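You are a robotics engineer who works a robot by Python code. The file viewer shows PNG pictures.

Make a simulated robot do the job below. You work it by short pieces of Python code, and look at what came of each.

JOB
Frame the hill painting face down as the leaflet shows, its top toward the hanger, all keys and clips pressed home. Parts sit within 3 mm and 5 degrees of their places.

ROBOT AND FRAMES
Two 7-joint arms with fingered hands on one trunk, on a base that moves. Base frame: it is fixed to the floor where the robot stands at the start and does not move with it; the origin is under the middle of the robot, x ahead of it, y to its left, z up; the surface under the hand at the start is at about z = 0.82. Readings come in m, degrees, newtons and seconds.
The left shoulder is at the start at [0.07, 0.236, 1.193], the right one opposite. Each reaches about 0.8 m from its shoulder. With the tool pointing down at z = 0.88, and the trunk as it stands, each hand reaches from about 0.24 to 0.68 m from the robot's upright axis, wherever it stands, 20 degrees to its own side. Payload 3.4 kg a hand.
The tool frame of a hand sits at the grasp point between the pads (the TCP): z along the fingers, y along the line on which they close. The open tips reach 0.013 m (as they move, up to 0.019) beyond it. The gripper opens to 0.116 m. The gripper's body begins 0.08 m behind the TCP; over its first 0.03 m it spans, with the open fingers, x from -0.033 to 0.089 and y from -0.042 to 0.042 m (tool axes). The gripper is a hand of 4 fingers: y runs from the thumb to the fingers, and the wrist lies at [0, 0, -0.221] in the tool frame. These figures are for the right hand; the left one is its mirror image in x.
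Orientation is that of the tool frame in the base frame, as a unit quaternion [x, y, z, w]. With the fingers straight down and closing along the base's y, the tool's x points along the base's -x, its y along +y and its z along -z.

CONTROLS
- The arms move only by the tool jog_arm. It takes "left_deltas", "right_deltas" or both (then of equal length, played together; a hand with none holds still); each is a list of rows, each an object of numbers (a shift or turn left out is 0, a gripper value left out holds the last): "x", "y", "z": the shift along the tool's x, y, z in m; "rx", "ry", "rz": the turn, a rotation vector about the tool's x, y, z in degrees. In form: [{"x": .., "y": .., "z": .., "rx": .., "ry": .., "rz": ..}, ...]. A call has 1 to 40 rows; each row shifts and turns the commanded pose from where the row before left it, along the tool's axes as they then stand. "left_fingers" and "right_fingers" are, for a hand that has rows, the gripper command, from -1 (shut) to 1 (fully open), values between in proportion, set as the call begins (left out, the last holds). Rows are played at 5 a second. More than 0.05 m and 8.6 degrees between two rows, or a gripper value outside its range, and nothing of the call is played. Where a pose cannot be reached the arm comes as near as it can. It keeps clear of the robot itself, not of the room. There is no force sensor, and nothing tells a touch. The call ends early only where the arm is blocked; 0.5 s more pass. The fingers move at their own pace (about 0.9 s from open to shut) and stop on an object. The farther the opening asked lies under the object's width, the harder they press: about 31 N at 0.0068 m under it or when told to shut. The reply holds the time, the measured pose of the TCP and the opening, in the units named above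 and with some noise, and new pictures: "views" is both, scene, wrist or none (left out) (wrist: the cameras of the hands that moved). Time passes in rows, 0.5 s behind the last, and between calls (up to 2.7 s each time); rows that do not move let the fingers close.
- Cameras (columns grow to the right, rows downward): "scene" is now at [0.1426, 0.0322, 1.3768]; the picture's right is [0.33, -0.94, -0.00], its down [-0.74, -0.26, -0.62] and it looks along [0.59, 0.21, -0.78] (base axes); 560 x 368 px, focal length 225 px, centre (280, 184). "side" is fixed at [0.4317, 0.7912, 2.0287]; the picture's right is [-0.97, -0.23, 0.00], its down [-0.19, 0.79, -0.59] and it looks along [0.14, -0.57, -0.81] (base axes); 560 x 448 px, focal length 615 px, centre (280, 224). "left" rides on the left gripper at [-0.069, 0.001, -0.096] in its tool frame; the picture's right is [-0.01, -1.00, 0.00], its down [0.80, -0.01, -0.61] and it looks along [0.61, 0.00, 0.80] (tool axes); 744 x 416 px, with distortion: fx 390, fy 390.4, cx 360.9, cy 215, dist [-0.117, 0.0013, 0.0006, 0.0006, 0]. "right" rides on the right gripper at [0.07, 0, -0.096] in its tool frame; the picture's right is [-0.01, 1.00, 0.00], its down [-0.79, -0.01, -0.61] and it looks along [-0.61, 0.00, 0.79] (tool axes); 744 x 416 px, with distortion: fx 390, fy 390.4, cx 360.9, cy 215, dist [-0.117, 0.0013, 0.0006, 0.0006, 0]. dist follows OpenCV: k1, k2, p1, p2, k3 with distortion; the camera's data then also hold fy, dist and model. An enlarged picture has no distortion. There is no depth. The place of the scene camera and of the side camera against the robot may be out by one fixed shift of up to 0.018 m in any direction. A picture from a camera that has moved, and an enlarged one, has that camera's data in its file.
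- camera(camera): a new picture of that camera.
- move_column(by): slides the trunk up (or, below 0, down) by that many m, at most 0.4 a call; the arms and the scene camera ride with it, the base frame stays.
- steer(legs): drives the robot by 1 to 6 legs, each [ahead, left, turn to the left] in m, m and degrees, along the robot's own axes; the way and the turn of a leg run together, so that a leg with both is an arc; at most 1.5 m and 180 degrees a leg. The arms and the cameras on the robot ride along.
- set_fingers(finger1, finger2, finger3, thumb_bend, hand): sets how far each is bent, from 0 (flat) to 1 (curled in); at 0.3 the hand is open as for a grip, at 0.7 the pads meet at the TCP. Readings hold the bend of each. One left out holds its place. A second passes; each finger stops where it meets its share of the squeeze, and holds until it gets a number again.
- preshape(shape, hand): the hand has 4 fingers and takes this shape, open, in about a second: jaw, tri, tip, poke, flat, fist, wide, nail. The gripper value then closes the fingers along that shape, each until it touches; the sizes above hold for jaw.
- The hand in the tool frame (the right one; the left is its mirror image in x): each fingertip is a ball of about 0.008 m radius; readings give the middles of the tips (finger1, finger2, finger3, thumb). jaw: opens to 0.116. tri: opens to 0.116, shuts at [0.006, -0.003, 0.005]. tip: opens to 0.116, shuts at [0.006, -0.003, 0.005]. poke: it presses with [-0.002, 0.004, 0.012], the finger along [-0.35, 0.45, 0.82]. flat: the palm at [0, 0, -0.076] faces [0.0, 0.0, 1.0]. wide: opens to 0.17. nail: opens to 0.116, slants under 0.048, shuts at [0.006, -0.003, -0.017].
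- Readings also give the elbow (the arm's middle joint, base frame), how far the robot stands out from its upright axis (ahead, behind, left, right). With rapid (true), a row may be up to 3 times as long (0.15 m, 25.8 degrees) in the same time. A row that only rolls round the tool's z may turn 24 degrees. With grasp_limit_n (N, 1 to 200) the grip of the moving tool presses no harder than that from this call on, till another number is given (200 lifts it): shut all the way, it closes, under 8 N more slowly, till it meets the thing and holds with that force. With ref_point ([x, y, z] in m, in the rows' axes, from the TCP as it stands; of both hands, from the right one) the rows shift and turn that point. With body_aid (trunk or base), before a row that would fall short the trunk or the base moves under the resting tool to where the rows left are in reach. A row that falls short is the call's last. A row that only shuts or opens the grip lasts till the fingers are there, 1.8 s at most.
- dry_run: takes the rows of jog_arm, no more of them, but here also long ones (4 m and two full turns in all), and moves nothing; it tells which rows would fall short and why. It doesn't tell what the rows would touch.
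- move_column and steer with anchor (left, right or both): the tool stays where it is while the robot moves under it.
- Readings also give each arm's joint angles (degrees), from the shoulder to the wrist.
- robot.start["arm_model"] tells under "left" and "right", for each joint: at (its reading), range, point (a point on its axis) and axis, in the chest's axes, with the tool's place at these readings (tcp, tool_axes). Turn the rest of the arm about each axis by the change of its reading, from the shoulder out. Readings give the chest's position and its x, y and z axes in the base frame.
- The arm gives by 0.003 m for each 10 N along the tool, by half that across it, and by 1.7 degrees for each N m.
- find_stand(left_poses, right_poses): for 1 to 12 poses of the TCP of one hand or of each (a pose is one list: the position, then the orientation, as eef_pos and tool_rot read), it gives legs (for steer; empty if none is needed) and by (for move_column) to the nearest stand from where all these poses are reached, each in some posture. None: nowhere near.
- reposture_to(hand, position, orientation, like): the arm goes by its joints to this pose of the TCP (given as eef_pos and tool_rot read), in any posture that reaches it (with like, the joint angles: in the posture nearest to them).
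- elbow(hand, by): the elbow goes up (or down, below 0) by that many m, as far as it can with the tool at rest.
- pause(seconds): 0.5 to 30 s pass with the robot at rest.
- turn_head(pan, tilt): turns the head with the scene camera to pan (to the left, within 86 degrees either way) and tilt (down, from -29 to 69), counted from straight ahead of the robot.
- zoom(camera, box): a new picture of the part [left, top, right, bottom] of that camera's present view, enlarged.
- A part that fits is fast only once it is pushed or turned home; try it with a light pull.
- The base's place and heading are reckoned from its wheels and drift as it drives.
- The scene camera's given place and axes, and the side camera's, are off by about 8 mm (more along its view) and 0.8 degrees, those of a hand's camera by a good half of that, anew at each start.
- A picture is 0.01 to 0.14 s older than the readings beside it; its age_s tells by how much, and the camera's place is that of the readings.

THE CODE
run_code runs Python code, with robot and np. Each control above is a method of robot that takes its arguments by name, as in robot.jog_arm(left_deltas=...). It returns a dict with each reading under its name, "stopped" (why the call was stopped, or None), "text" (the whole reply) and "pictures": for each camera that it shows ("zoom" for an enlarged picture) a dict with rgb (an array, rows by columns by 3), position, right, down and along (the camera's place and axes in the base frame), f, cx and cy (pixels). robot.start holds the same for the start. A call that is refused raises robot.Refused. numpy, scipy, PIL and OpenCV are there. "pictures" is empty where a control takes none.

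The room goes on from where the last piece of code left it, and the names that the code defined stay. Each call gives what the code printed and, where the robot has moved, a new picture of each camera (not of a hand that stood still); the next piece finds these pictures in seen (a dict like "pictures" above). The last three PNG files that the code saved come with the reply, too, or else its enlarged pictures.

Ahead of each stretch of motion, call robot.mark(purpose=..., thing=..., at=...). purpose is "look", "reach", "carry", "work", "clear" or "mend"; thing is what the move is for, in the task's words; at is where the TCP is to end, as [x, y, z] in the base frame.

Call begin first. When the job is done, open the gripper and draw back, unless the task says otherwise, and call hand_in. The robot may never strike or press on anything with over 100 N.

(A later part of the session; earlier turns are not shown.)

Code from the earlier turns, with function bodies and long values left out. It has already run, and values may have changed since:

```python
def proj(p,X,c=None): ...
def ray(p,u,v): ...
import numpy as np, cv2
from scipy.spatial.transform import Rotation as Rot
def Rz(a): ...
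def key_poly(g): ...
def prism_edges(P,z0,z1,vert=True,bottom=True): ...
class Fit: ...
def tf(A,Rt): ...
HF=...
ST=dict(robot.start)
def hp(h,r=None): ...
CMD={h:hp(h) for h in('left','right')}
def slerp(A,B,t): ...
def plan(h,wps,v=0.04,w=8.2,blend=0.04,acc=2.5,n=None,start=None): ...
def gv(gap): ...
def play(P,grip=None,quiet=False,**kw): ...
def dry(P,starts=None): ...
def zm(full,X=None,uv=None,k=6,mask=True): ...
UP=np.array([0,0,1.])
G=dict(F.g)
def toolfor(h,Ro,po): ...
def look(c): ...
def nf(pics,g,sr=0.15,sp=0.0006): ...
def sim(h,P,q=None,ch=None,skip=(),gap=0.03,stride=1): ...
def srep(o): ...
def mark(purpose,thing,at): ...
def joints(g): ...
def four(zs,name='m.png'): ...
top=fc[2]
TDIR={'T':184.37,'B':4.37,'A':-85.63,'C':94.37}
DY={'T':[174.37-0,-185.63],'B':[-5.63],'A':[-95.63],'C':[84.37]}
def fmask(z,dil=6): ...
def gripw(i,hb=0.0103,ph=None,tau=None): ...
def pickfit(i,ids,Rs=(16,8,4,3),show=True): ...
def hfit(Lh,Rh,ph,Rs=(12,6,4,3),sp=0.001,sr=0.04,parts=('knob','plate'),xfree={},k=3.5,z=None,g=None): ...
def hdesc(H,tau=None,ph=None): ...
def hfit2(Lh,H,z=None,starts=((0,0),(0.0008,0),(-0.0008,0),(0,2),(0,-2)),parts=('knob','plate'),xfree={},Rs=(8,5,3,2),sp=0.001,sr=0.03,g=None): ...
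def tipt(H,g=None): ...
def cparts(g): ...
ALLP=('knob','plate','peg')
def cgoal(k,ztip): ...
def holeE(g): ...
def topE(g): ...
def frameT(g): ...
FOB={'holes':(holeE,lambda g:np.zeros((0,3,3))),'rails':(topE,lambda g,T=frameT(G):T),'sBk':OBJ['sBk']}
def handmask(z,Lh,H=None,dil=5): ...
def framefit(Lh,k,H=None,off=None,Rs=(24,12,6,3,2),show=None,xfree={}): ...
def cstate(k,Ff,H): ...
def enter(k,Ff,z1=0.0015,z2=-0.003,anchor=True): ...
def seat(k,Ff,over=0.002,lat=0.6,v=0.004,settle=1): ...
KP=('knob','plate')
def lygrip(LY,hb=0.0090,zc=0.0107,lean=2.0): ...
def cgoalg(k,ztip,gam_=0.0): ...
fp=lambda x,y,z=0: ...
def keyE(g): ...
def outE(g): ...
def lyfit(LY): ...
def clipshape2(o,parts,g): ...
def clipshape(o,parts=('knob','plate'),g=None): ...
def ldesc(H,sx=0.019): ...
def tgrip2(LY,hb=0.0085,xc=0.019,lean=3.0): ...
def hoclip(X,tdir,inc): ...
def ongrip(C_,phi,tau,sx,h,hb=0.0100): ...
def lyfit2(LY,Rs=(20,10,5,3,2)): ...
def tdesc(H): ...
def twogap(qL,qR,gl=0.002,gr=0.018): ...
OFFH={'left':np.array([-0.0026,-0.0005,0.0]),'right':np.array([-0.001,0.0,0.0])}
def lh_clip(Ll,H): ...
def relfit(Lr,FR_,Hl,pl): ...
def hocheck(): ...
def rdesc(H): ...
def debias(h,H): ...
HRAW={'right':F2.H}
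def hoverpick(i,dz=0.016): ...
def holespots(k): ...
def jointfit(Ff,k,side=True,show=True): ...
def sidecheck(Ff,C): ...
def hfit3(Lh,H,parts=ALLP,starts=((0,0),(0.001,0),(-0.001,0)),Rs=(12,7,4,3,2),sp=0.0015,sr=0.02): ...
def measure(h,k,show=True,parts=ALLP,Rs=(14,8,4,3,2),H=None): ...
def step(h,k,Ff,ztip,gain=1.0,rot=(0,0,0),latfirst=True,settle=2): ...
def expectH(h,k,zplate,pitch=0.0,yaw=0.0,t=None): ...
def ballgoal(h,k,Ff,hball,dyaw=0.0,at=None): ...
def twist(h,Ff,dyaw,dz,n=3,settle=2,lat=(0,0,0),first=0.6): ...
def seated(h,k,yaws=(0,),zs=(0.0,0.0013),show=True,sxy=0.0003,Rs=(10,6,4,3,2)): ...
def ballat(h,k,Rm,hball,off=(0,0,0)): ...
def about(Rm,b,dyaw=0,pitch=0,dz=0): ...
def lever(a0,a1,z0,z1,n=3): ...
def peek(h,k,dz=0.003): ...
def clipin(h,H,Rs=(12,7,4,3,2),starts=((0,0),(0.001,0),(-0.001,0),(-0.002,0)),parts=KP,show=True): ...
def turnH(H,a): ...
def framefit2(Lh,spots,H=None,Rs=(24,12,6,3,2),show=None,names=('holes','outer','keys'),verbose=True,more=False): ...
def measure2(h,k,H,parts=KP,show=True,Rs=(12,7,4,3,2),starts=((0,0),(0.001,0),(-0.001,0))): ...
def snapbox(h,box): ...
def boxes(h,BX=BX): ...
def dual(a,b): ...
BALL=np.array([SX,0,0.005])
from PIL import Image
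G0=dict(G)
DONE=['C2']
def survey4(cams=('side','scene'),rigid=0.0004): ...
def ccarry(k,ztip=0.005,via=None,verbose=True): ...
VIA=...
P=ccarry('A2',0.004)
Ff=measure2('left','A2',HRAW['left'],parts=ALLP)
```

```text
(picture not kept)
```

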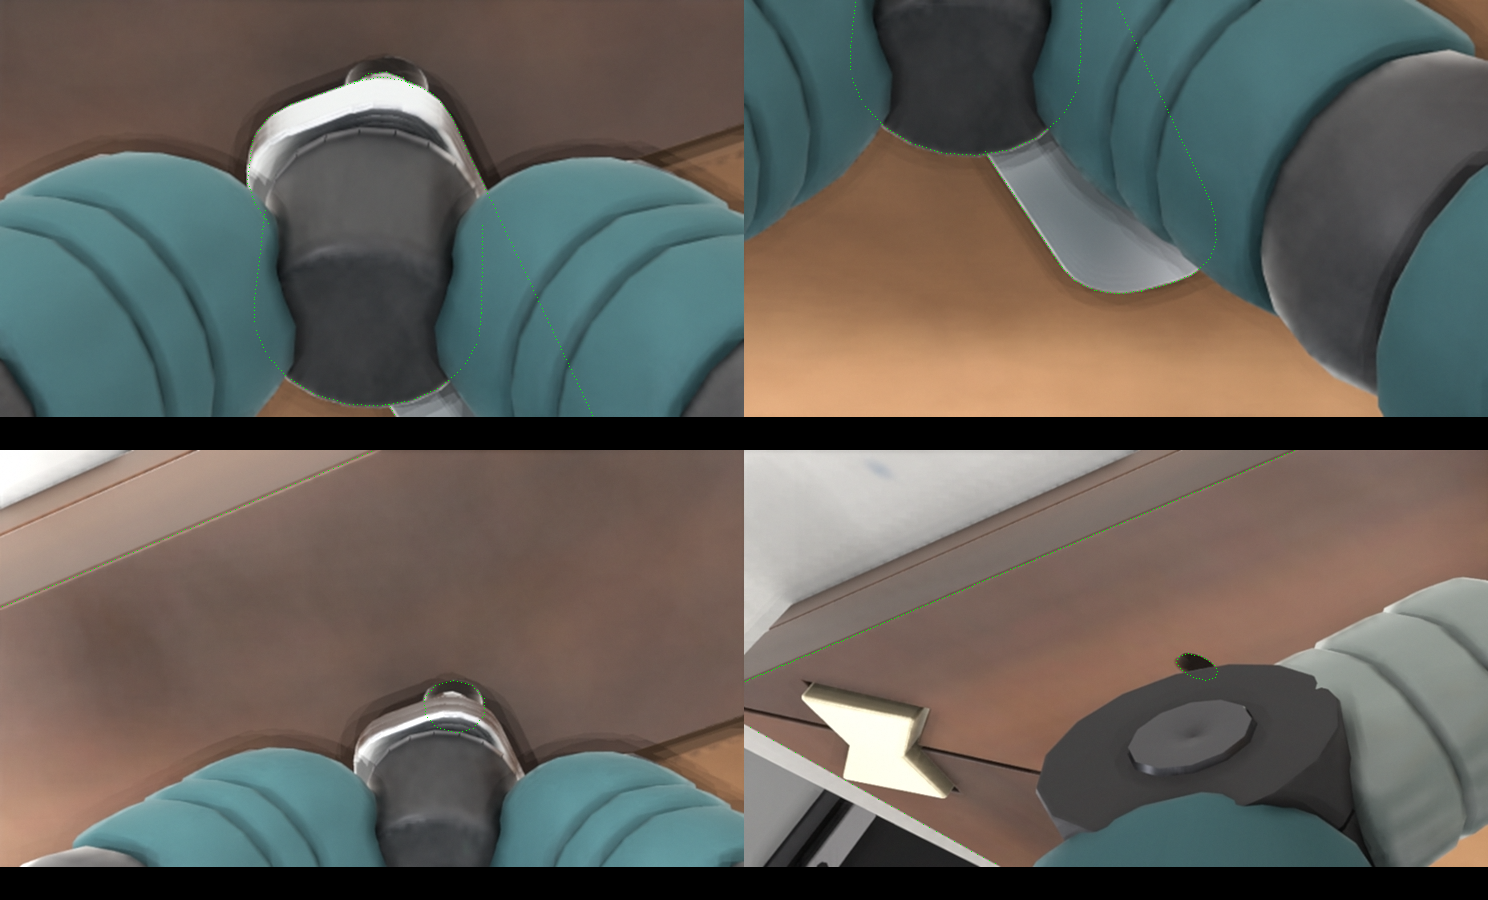

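```python
step('left','A2',Ff,-0.0030,gain=0.8,settle=1)
Ff=measure2('left','A2',HRAW['left'],parts=KP)
```

```text
step [ 0.03 -0.52  0.  ] -3.45 [[-0.0195, 0.011, 0.0046], [0.0192, 0.0062, 0.0041], [0.0197, -0.0065, 0.0042], [-0.0188, -0.0106, 0.0038]] 562.3
left true-cmd [ 1.79 -0.84  0.02] [-0.34 -0.07  0.39] true-read [-3.29 -0.8   0.35] [0.04 0.16 0.03]  sc [100, 100, 94, 94, 88, 82, 82, 82, 80, 75]
  tip (in,side,up) [-0.44  1.6  -2.19] plate [-0.37  1.55  6.88] rpy [0.33 0.43 0.14] | ball in clip [ 0.3  -0.19  9.19] fit [107, 107, 106]
at 562 s; pictures: scene, side, t.png, m.png
```

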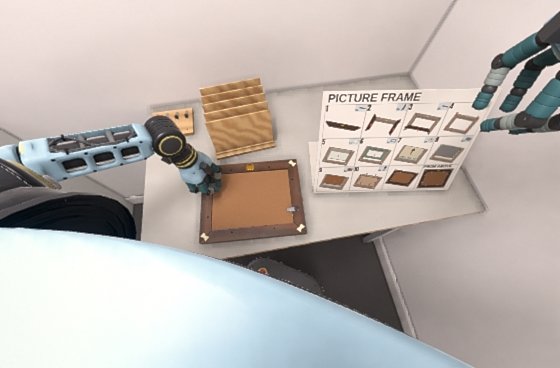

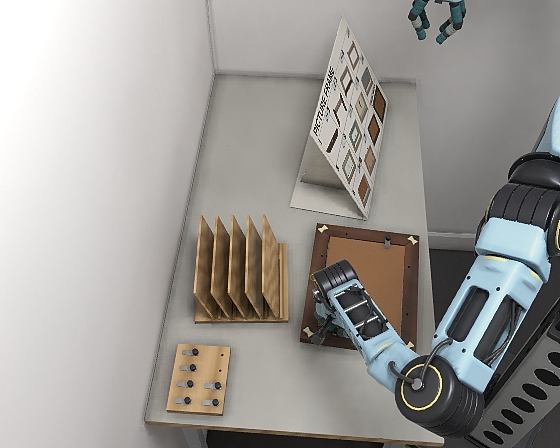

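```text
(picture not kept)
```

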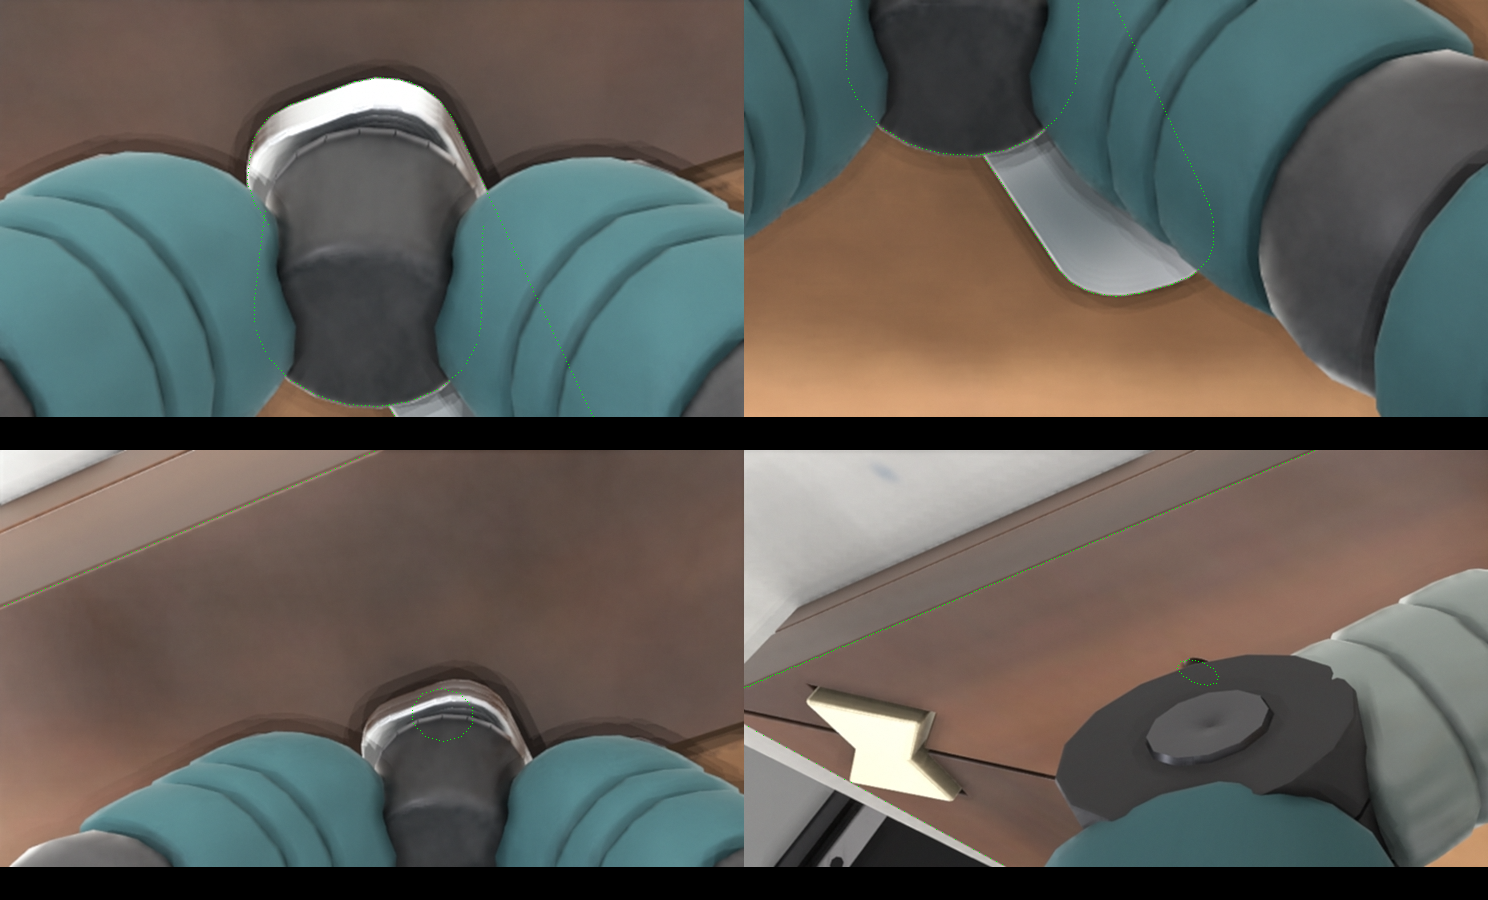

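```python
def presshome(h,k,Ff,over=0.0033,lat=(0,0,0)):
    p,Rm=CMD[h]; d=Ff.plate[2]/1000; mark('work','press the clip home',p-UP*d); r0=hp(h)[0]-p
    n=int(np.ceil((d+over)/0.003)); P=[(p+np.array(lat)*min(1,2*t)-UP*(d+over)*t,Rm) for t in np.linspace(0,1,n+1)[1:]]
    play({h:P+[P[-1]]},quiet=True); print('pressed',ST[h+'_fingertips'],ST['time_s'],'give',((hp(h)[0]-CMD[h][0]-r0)*1000).round(1))
def measure3(h,k,H,parts=KP,show=True):
    Lh=look(h); Fh=hfit3(Lh,H,parts=parts,Rs=(8,5,3,2),starts=((0,0),(0.0006,0),(-0.0006,0))); HRAW[h]=Fh.H; Ff=framefit2(Lh,holespots(k),Fh.H,Rs=(20,10,5,3,2),verbose=False,more=True); Ff.H=debias(h,Fh.H); Ff.Fh=Fh; Ff.h=h
    Ro,po=Ff.Rt@Ff.H[0],Ff.t+Ff.Rt@Ff.H[1]; Rg=Rz(np.radians(TDIR[k[0]])); Ff.tip=Rg.T@(po-Ro[:,2]*G['cGl']-HF[k](G))*1000; Ff.C=(Ro,po); Ff.rpy=np.degrees(Rot.from_matrix(Rg.T@Ro).as_rotvec()); Ff.plate=Rg.T@(po-HF[k](G))*1000
    print('  tip (in,side,up)',Ff.tip.round(2),'plate',Ff.plate.round(2),'rpy',Ff.rpy.round(2),'| ball in clip',(Ff.H[0].T@(BALL-Ff.H[1])*1000).round(2),'fit',[round(f_.sc) for f_ in Fh.all])
    if show: four([np.array(Fh.draw(z_,['H'],scale=1)) for z_ in(Fh.z,Fh.z2)]+[np.array(Ff.draw(z_,['holes','outer','keys'],scale=1)) for z_,_ in Ff.vs[1:4:2]])
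    return Ff
Ff=measure3('left','A2',HRAW['left'],show=False)
presshome('left','A2',Ff)
Ff=measure3('left','A2',HRAW['left'])
```

```text
left true-cmd [ 0.29 -1.15 -0.16] [-0.12 -0.55  0.52] true-read [-4.78 -1.11  0.16] [ 0.27 -0.32  0.16]  sc [249, 237, 237, 237, 237, 237, 179, 178, 173, 162]
  tip (in,side,up) [-0.36  0.27 -2.26] plate [-0.26  0.15  6.81] rpy [0.8  0.62 0.28] | ball in clip [ 0.3  -0.19  9.19] fit [106, 106, 106]
pressed [[-0.0196, 0.0113, 0.0041], [0.0192, 0.0062, 0.0041], [0.0197, -0.0065, 0.0042], [-0.0186, -0.0113, 0.0037]] 563.3 give [-1.4 -0.1  3.1]
left true-cmd [-0.47 -1.12  2.59] [-0.21 -0.68  0.5 ] true-read [-4.14 -1.   -0.2 ] [-0.02 -0.17  0.12]  sc [273, 273, 273, 272, 272, 272, 272, 206, 155, 75]
  tip (in,side,up) [-0.27 -0.05 -8.61] plate [-0.24 -0.25  0.46] rpy [1.29 0.18 0.36] | ball in clip [ 0.27 -0.47  8.17] fit [86, 74, 28]
at 563 s; pictures: scene, left, side, t.png, m.png
```

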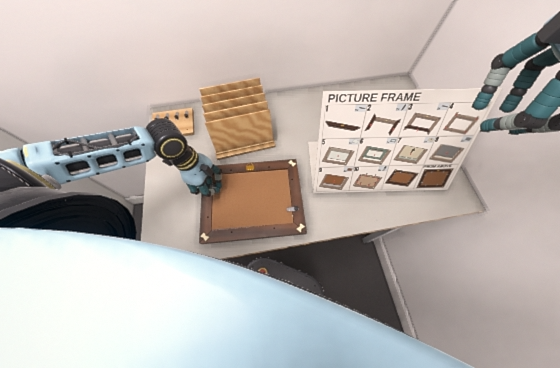

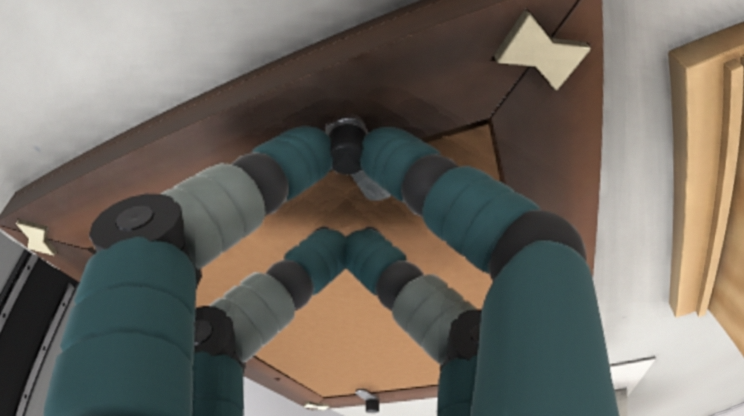

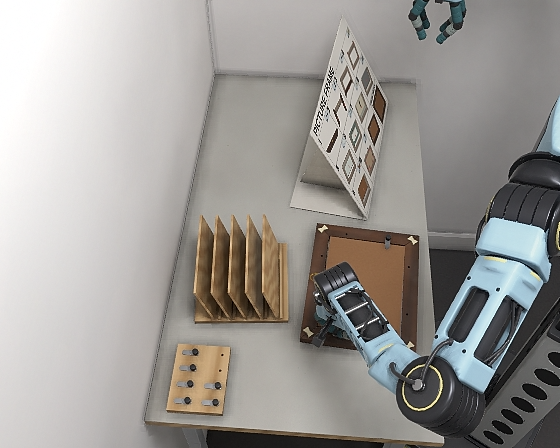

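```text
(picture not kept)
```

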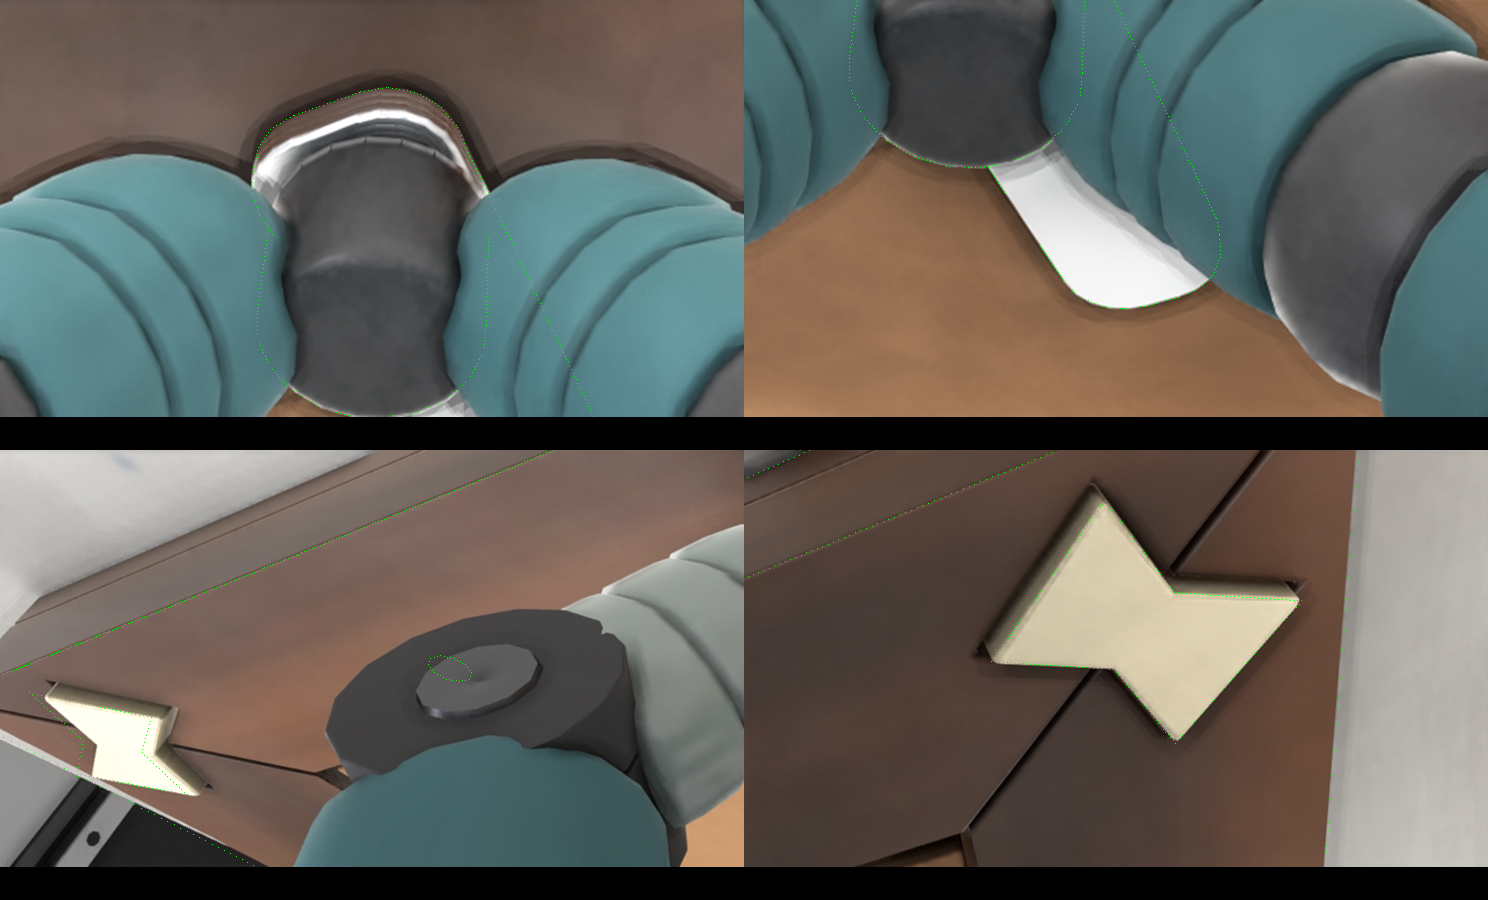

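```python
BXL=[(285,95,409,164),(295,150,419,219),(430,60,554,129)]
def pulltest(h,k,Ff,back,pull=0.0026,BX=BXL):
    A0=boxes(h,BX); p,Rm=CMD[h]; mark('work','try the clip with a light pull',p+UP*(back+pull)); z0=Ff.plate[2]
    play({h:[(p+UP*back,Rm),(p+UP*(back+pull),Rm),(p+UP*(back+pull),Rm)]},quiet=True); print('pulled',ST[h+'_fingertips'],ST['time_s']); A1=boxes(h,BX)
    F2=measure3(h,k,HRAW[h],show=False); print('plate rose by',round(F2.plate[2]-z0,2),'hand rose by',round((F2.t[2]-Ff.t[2])*1000,2))
    four([dual(a,b) for a,b in zip(A0,A1)]+[np.array(F2.Fh.draw(F2.Fh.z,['H'],scale=1))]); return F2
Fp=Ff; Ff=pulltest('left','A2',Ff,0.0028)
```

```text
pulled [[-0.0196, 0.0113, 0.0041], [0.0192, 0.0062, 0.0041], [0.0197, -0.0065, 0.0042], [-0.0186, -0.0113, 0.0037]] 564.2
left true-cmd [-0.25 -1.13 -2.64] [-0.65 -0.43  0.44] true-read [-2.62 -0.84  0.17] [-0.26 -0.2   0.08]  sc [230, 230, 230, 230, 230, 230, 229, 229, 229, 207]
  tip (in,side,up) [ 0.19  0.12 -9.72] plate [ 0.16 -0.05 -0.65] rpy [ 1.07 -0.18  0.57] | ball in clip [ 0.02 -0.49  9.3 ] fit [95, 57, 45]
plate rose by -1.11 hand rose by 0.17
at 564 s; pictures: scene, side, t.png, m.png
```

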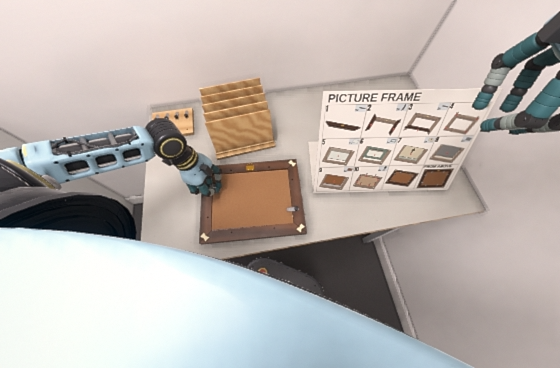

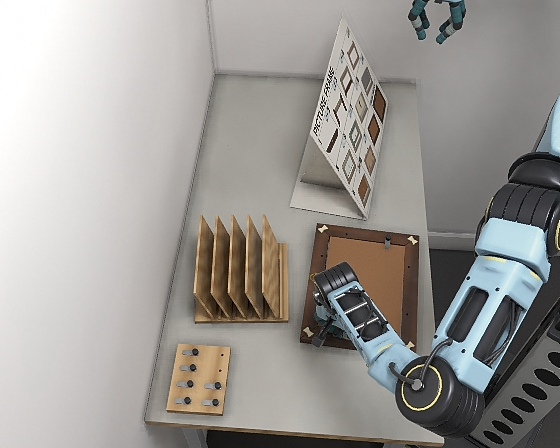

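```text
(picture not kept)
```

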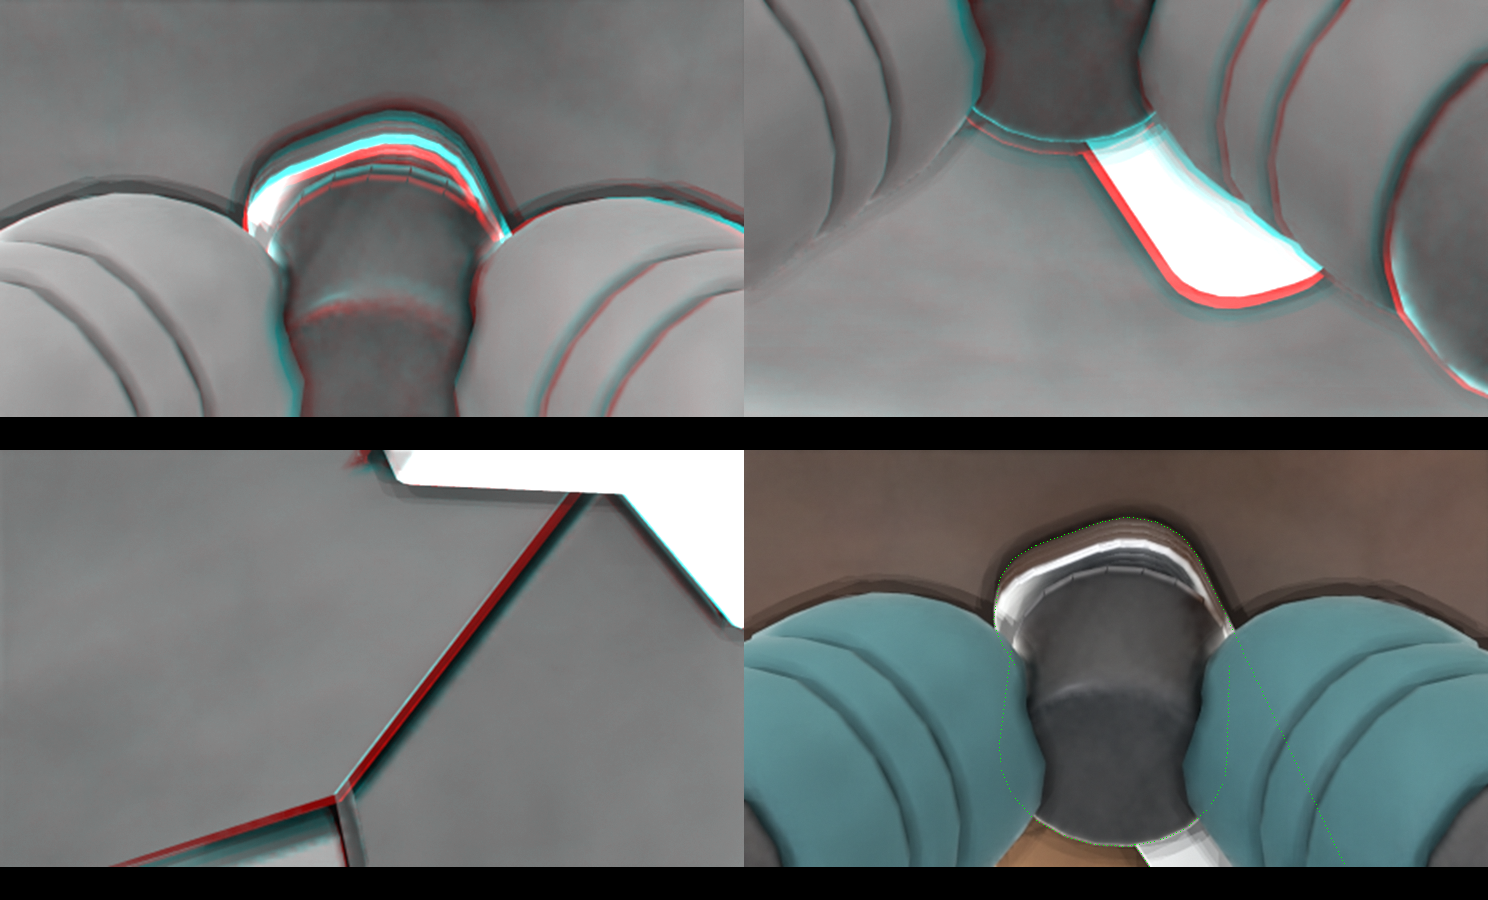

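```python
E=FOB['keys'][0](G); print(E.shape, np.unique(E[...,2].round(4)))
print({k:round(float(v)*1000,2) for k,v in G.items() if isinstance(v,float) and k[0] in 'kK'})
Lh=look('left'); four([zm(Lh,fp(sx*104,134,0),k=6,mask=False)['rgb'] for sx in (1,-1)])
```

```text
(24, 2, 3) [0.8421]
{'ka': 3.5, 'kb': 6.9, 'kc': 10.0, 'kH': 15.8, 'K1x': 512.33, 'K1y': 239.06, 'K1t': 2441.66, 'K2x': 612.53, 'K2y': 304.92, 'K2t': 3080.67, 'K3x': 783.17, 'K3y': -35.26, 'K3t': -3145.84, 'K4x': 688.61, 'K4y': -133.03, 'K4t': 1186.97, 'K1z': 5.7, 'K1r': 5.25, 'K1p': -9.73, 'KFLx': 516.43, 'KFLy': 206.22, 'KFLt': -703.81, 'KFRx': 536.84, 'KFRy': -61.26, 'KFRt': 4001.51, 'KNLx': 308.53, 'KNLy': 190.2, 'KNLt': 876.72, 'KNRx': 328.98, 'KNRy': -77.58, 'KNRt': 2429.29, 'Kh': 1.9, 'Ksh': 0.1}
at 564 s; pictures: t.png, m.png
```

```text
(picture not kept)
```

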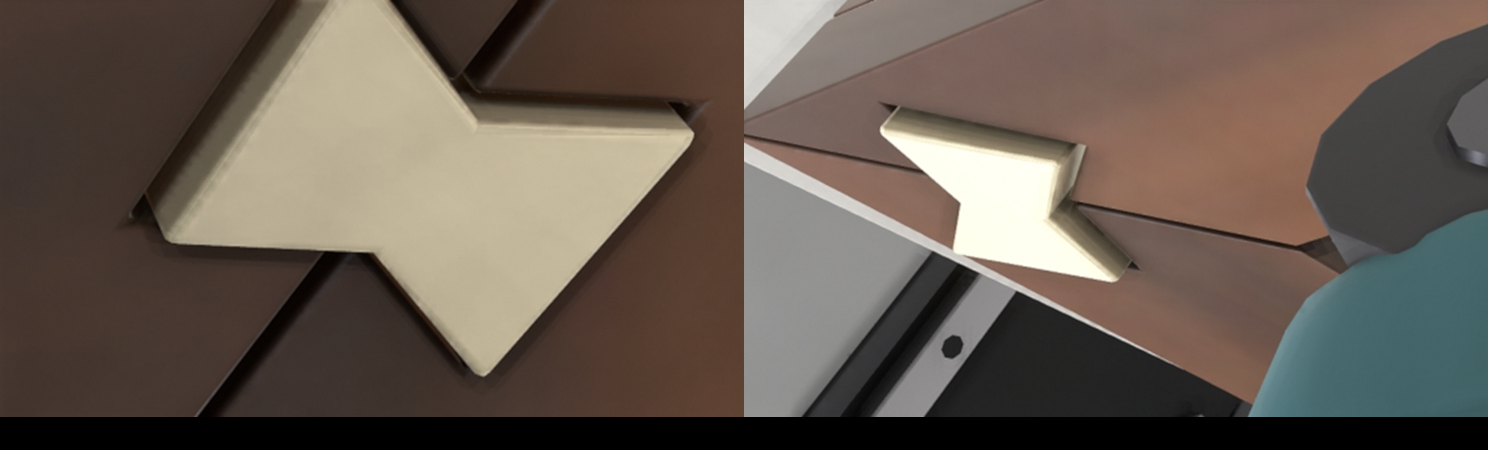

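```python
def setkeys():
    for w in('FL','FR','NL','NR'):
        J=joints(G)[w]; J0=joints(G0)[w]; d=np.array(J['c'][:2])-np.array(J0['c'][:2])
        G['K'+w+'x']=G0['K'+w+'x']+d[0]; G['K'+w+'y']=G0['K'+w+'y']+d[1]; G['K'+w+'t']=G0['K'+w+'t']+(G['Tt']-G0['Tt']); print(w,(d*1000).round(2))
setkeys()
for sx,pairs in ((1,[((148,195),(170,238)),((670,102),(692,130)),((457,80),(477,124))]),(-1,[((897-744,107),(884-744,128)),((1130-744,263),(1118-744,280)),((1078-744,145),(1058-744,166))])):
    z=zm(Lh,fp(sx*104,134,0),k=6,mask=False)
    for a,b in pairs:
        o,d=ray(z,*a) if 0 else (None,None)
        Rz_=np.stack([z['right'],z['down'],z['along']],1); o=np.array(z['position']); ra=Rz_@[(a[0]-z['cx'])/z['f'],(a[1]-z['cy'])/z['f'],1]; rb=Rz_@[(b[0]-z['cx'])/z['f'],(b[1]-z['cy'])/z['f'],1]
        A=o+ra*(top-o[2])/ra[2]; t=np.linalg.norm((A-o)[:2])/np.linalg.norm(rb[:2]); print(sx,round(((o+rb*t)[2]-top)*1000,2))
```

```text
FL [-0.01  0.24]
FR [2.4  0.01]
NL [-0.05 -1.44]
NR [ 2.33 -1.67]
1 4.65
1 2.92
1 4.15
-1 2.28
-1 2.08
-1 2.63
at 564 s; pictures: t.png
```

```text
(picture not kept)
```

```python
p,Rm=CMD['left']; mark('clear','second clip',p+UP*0.012); DONE.append('A2')
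play({'left':[(p-UP*0.0025,Rm)]},quiet=True); p,Rm=CMD['left']
play({'left':[(p,Rm),(p+UP*0.005,Rm),(p+UP*0.014,Rm)]},{'left':gv(0.018)},quiet=True); print(ST['left_fingertips'],ST['time_s'])
Fs=seated('left','A2',yaws=(0,),zs=(0.0,0.0012),sxy=0.0005,Rs=(8,6,4,3,2),show=False)
Lh=look('left'); zs=[zm(Lh,fp(sx*104,134,0),k=6,mask=False) for sx in (1,-1)]; four([z['rgb'] for z in zs]+[zm(look(c),fp(104,134,0),k=6,mask=False)['rgb'][:416] for c in ('side','scene')])
```

```text
[[-0.0192, 0.0154, 0.0051], [0.0198, 0.0141, 0.0038], [0.0193, -0.0157, 0.0031], [-0.0194, -0.017, 0.0043]] 566.7
left true-cmd [ 0.92 -0.7  -0.96] [-0.44 -0.36  0.47] true-read [-3.88 -2.17  0.25] [-0.06 -0.13  0.11]  sc [243, 240, 240, 152]
   plate [-0.18 -0.17 -0.29] rpy [ 0.48 -0.09  0.69] 151
   plate [-0.12 -0.19  1.5 ] rpy [-0.01 -0.04  0.76] 121
   ball over hole [-0.2   0.47 21.86]
at 567 s; pictures: scene, left, side, t.png, m.png
```

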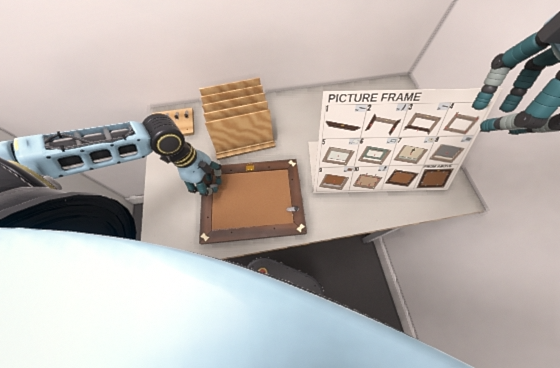

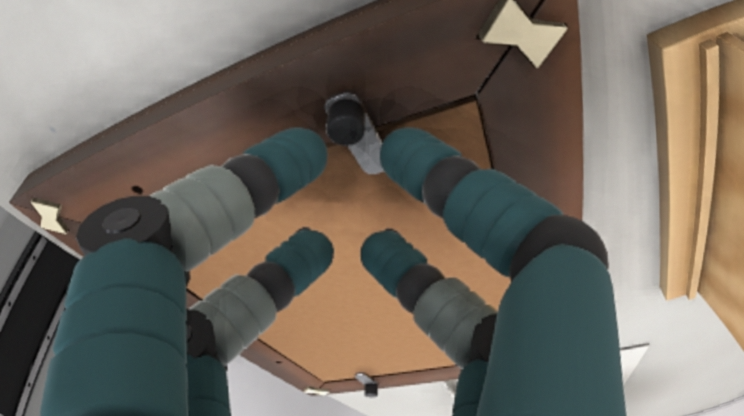

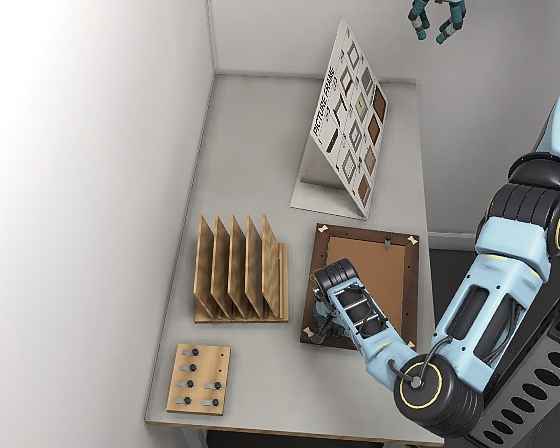

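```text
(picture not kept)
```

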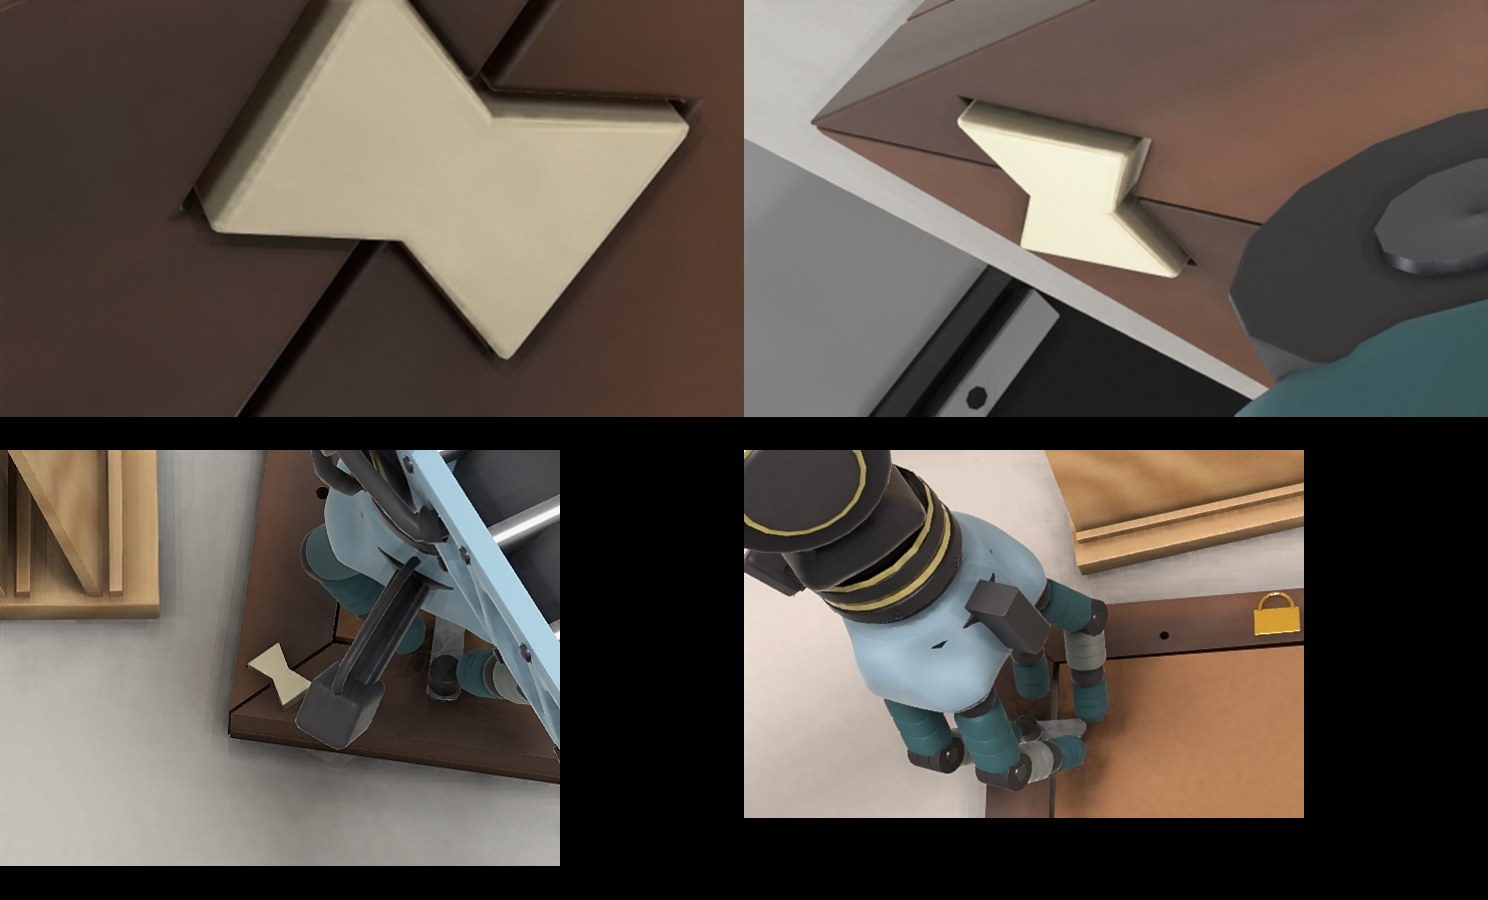

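```python
LEFT=[6,7,0,1,2,3]
def cback(k,i,verbose=True,via=None):
    p,Rm=CMD['left']; w=hoverpick(i); dy=-DY[k[0]][0]
    def rot(t): return Rz(np.radians(dy)*t)@slerp(Rm,Rz(-np.radians(dy))@w[1],t)
    via=via or [(x,1-t) for x,t in VIA[k][::-1]]
    W=[(p+UP*0.018,Rm,0.015)]+[(np.array(x),rot(t)) for x,t in via]+[(w[0]+UP*0.016,w[1],0.015),w]
    P=plan('left',W,v=0.048,w=8.4,blend=0.05)
    if verbose: o=sim('left',P,gap=0.018); print(k,i,len(P),srep(o),dry({'left':P[:40]}))
    return P
for i in LEFT: P=cback('A2',i); print(P[-1][0].round(3))
```

```text
A2 6 15 ({'e': 0.0, 'lim': 20.239, 'dP': 0.045, 'dGl': 0.066, 'dBk': 0.073, 'dM': 0.078, 'wall': 0.077, 'table': 0.068}, [7.0, 62.0, -17.0, 70.0, 65.0, -61.0, -88.0]) every row is in reach
[0.684 0.361 0.87 ]
A2 7 15 ({'e': 0.0, 'lim': 20.238, 'dP': 0.045, 'dGl': 0.066, 'wall': 0.077, 'table': 0.068}, [4.0, 64.0, -15.0, 67.0, 70.0, -59.0, -94.0]) every row is in reach
[0.678 0.394 0.87 ]
A2 0 15 ({'e': 0.0, 'lim': 20.238, 'dP': 0.045, 'dGl': 0.035, 'dBk': 0.028, 'dM': 0.023, 'dFi': 0.014, 'wall': 0.022, 'table': 0.068}, [32.0, 47.0, -25.0, 51.0, 54.0, -66.0, -93.0]) every row is in reach
[0.749 0.303 0.87 ]
A2 1 15 ({'e': 0.0, 'lim': 20.238, 'dP': 0.045, 'dGl': 0.051, 'dBk': 0.05, 'dM': 0.047, 'dFi': 0.044, 'wall': 0.022, 'table': 0.068}, [30.0, 50.0, -24.0, 49.0, 57.0, -65.0, -97.0]) every row is in reach
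[0.744 0.336 0.87 ]
A2 2 15 ({'e': 0.0, 'lim': 20.238, 'dP': 0.045, 'dGl': 0.066, 'dBk': 0.068, 'dM': 0.07, 'dFi': 0.073, 'wall': 0.022, 'table': 0.068}, [29.0, 52.0, -22.0, 46.0, 60.0, -64.0, -102.0]) every row is in reach
[0.738 0.37  0.87 ]
A2 3 15 ({'e': 0.0, 'lim': 20.238, 'dP': 0.045, 'dGl': 0.066, 'wall': 0.022, 'table': 0.068}, [29.0, 53.0, -21.0, 41.0, 63.0, -63.0, -108.0]) every row is in reach
[0.732 0.403 0.87 ]
at 567 s; pictures: scene, side
```

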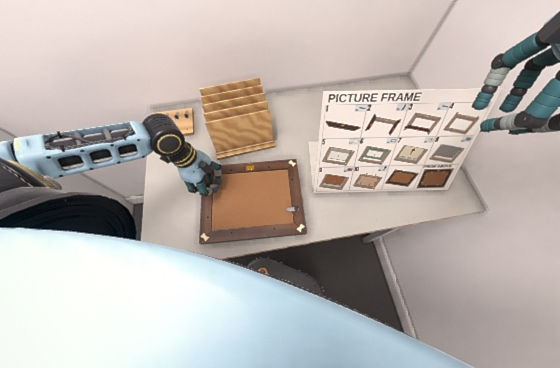

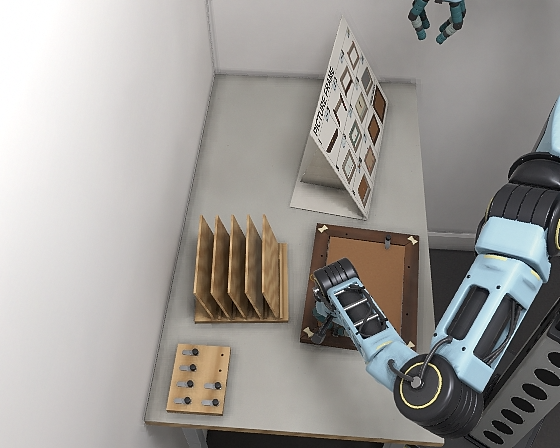

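```python
P=cback('A2',6,verbose=False); mark('reach','third clip',gripw(6,hb=0.0088)[0])
play({'left':P+[P[-1]]},{'left':gv(0.018)},quiet=True); print(ST['left_fingertips'],ST['time_s'])
F=pickfit(6,[6,7,2,3])
```

```text
[[-0.0185, 0.0168, 0.0058], [0.0196, 0.0175, 0.0052], [0.0185, -0.0167, 0.0051], [-0.0194, -0.017, 0.0043]] 571.1
true-cmd [-0.62  1.13 -1.37] [-0.25 -0.2   0.28] true-read [-0.8   0.15 -0.93] ball-knob x,y,h [-0.76 -0.8  23.36] [(106, 0.25), (109, 0.38), (45, 1.14)]
at 571 s; pictures: scene, left, side, t.png, m.png
```

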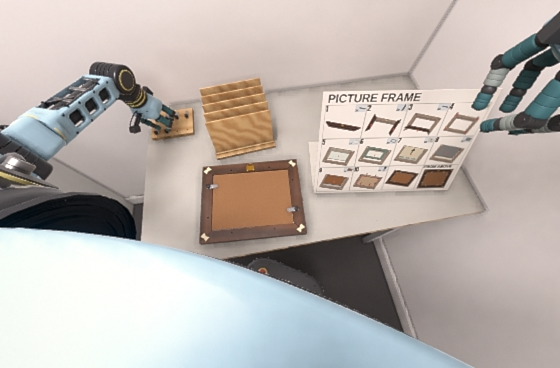

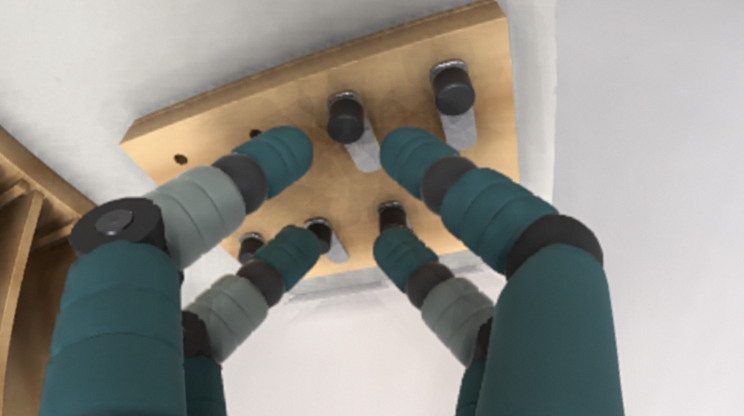

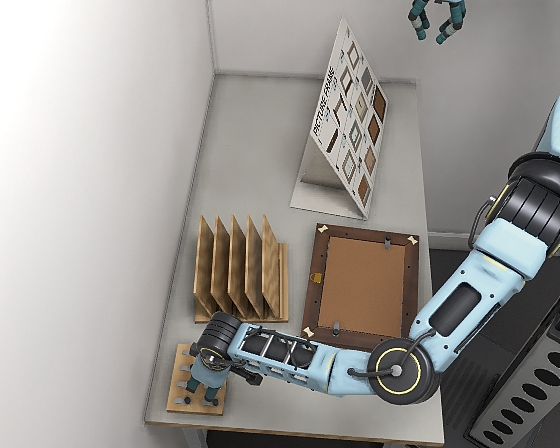

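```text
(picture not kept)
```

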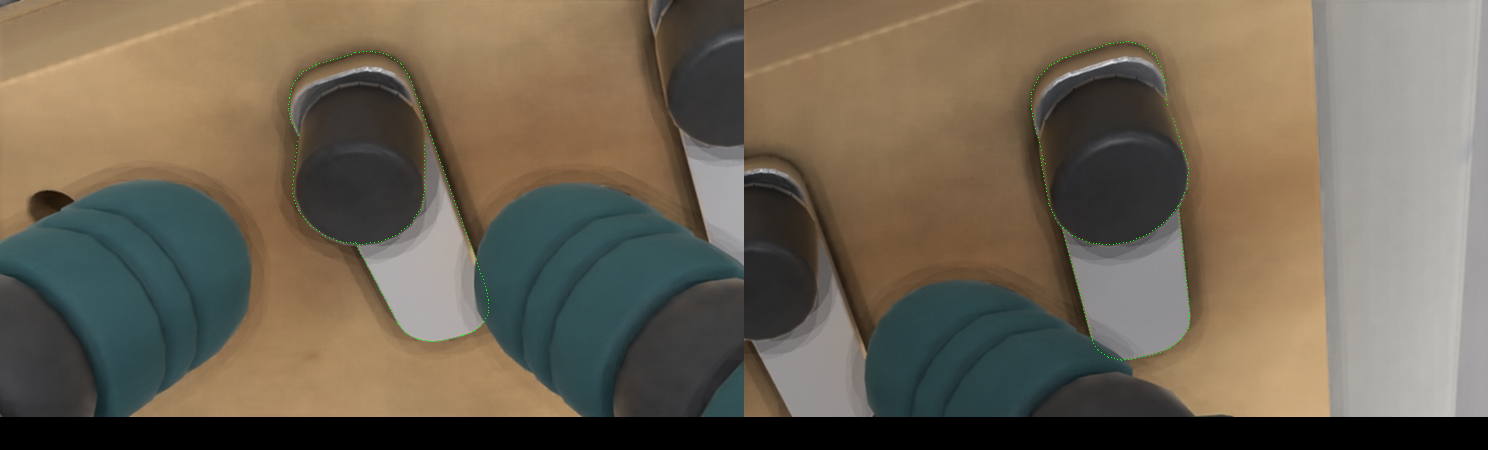

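```python
survey4(); setkeys()
def keysurvey(show=True):
    Ld,Ls=look('side'),look('scene'); g=dict(G); ob=dict(FOB); vs=[]; fr={}; P=key_poly(g)
    for w,(sx,sy) in dict(FL=(1,1),FR=(1,-1),NL=(-1,1),NR=(-1,-1)).items():
        g['Kh'+w]=G['Kh']; fr.update({'Kh'+w:0.003,'K'+w+'x':0.001,'K'+w+'y':0.001,'K'+w+'t':0.03})
        ob['k'+w]=((lambda w:lambda g:tf(prism_edges(key_poly(g),0,g['Kh'+w],vert=False,bottom=False),(Rz(g['K'+w+'t']),np.array([g['K'+w+'x'],g['K'+w+'y'],top]))))(w),FOB['keys'][1])
        for L_ in (Ld,Ls): vs.append((zm(L_,fp(sx*100,sy*120,0),k=6,mask=False),['k'+w,'holes','outer']))
    fr.update(nf([v[0] for v in vs],g,0.1,0.001)); F=Fit(g,fr,ob,vs); F.run((6,4,3,2),step=2)
    print({w:(round(F.g['Kh'+w]*1000,2),round(float(F.sd['Kh'+w])*1000,2)) for w in('FL','FR','NL','NR')})
    if show:
        ims=[]
        for (z,n),(sx,sy) in zip(vs,[a for a in((1,1),(1,-1),(-1,1),(-1,-1)) for _ in(0,1)]):
            im=np.pad(np.array(F.draw(z,n,scale=3)),((300,300),(300,300),(0,0))); u,v=proj(z,fp(sx*104,sy*134,0))[0]*3+300; ims.append(im[int(v)-200:int(v)+200,int(u)-200:int(u)+200])
        Image.fromarray(np.concatenate([np.concatenate(ims[0::2],1),np.concatenate(ims[1::2],1)],0)).save('v.png')
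    return F
Fk=keysurvey()
```

```text
['siT1', 'siT2', 'siA1', 'siC1', 'siB1', 'siB2', 'scT1', 'scT2', 'scA1', 'scC1', 'scB1', 'scB2'] rms mm 0.06 frame [-0.29  0.05  0.08] rails [ 0.07 -0.1   0.03 -0.32  0.11 -0.03  0.12 -0.13 -0.02  0.07  0.13 -0.05]
recess {'FL': [88.3, 118.3], 'FR': [88.5, -118.6], 'NL': [-88.3, 118.7], 'NR': [-88.5, -118.4]} [0.4236 0.0638 0.8402]
heading 4.94 {'T': np.float64(184.94212725625292), 'B': np.float64(4.942127256252923), 'A': np.float64(-85.05787274374708), 'C': np.float64(94.94212725625292)}
FL [-0.67  0.39]
FR [2.44 0.09]
NL [-0.61 -1.42]
NR [ 2.29 -1.74]
{'FL': (2.16, 0.32), 'FR': (2.18, 0.41), 'NL': (1.35, 0.54), 'NR': (2.14, 0.37)}
at 571 s; pictures: t.png, v.png
```

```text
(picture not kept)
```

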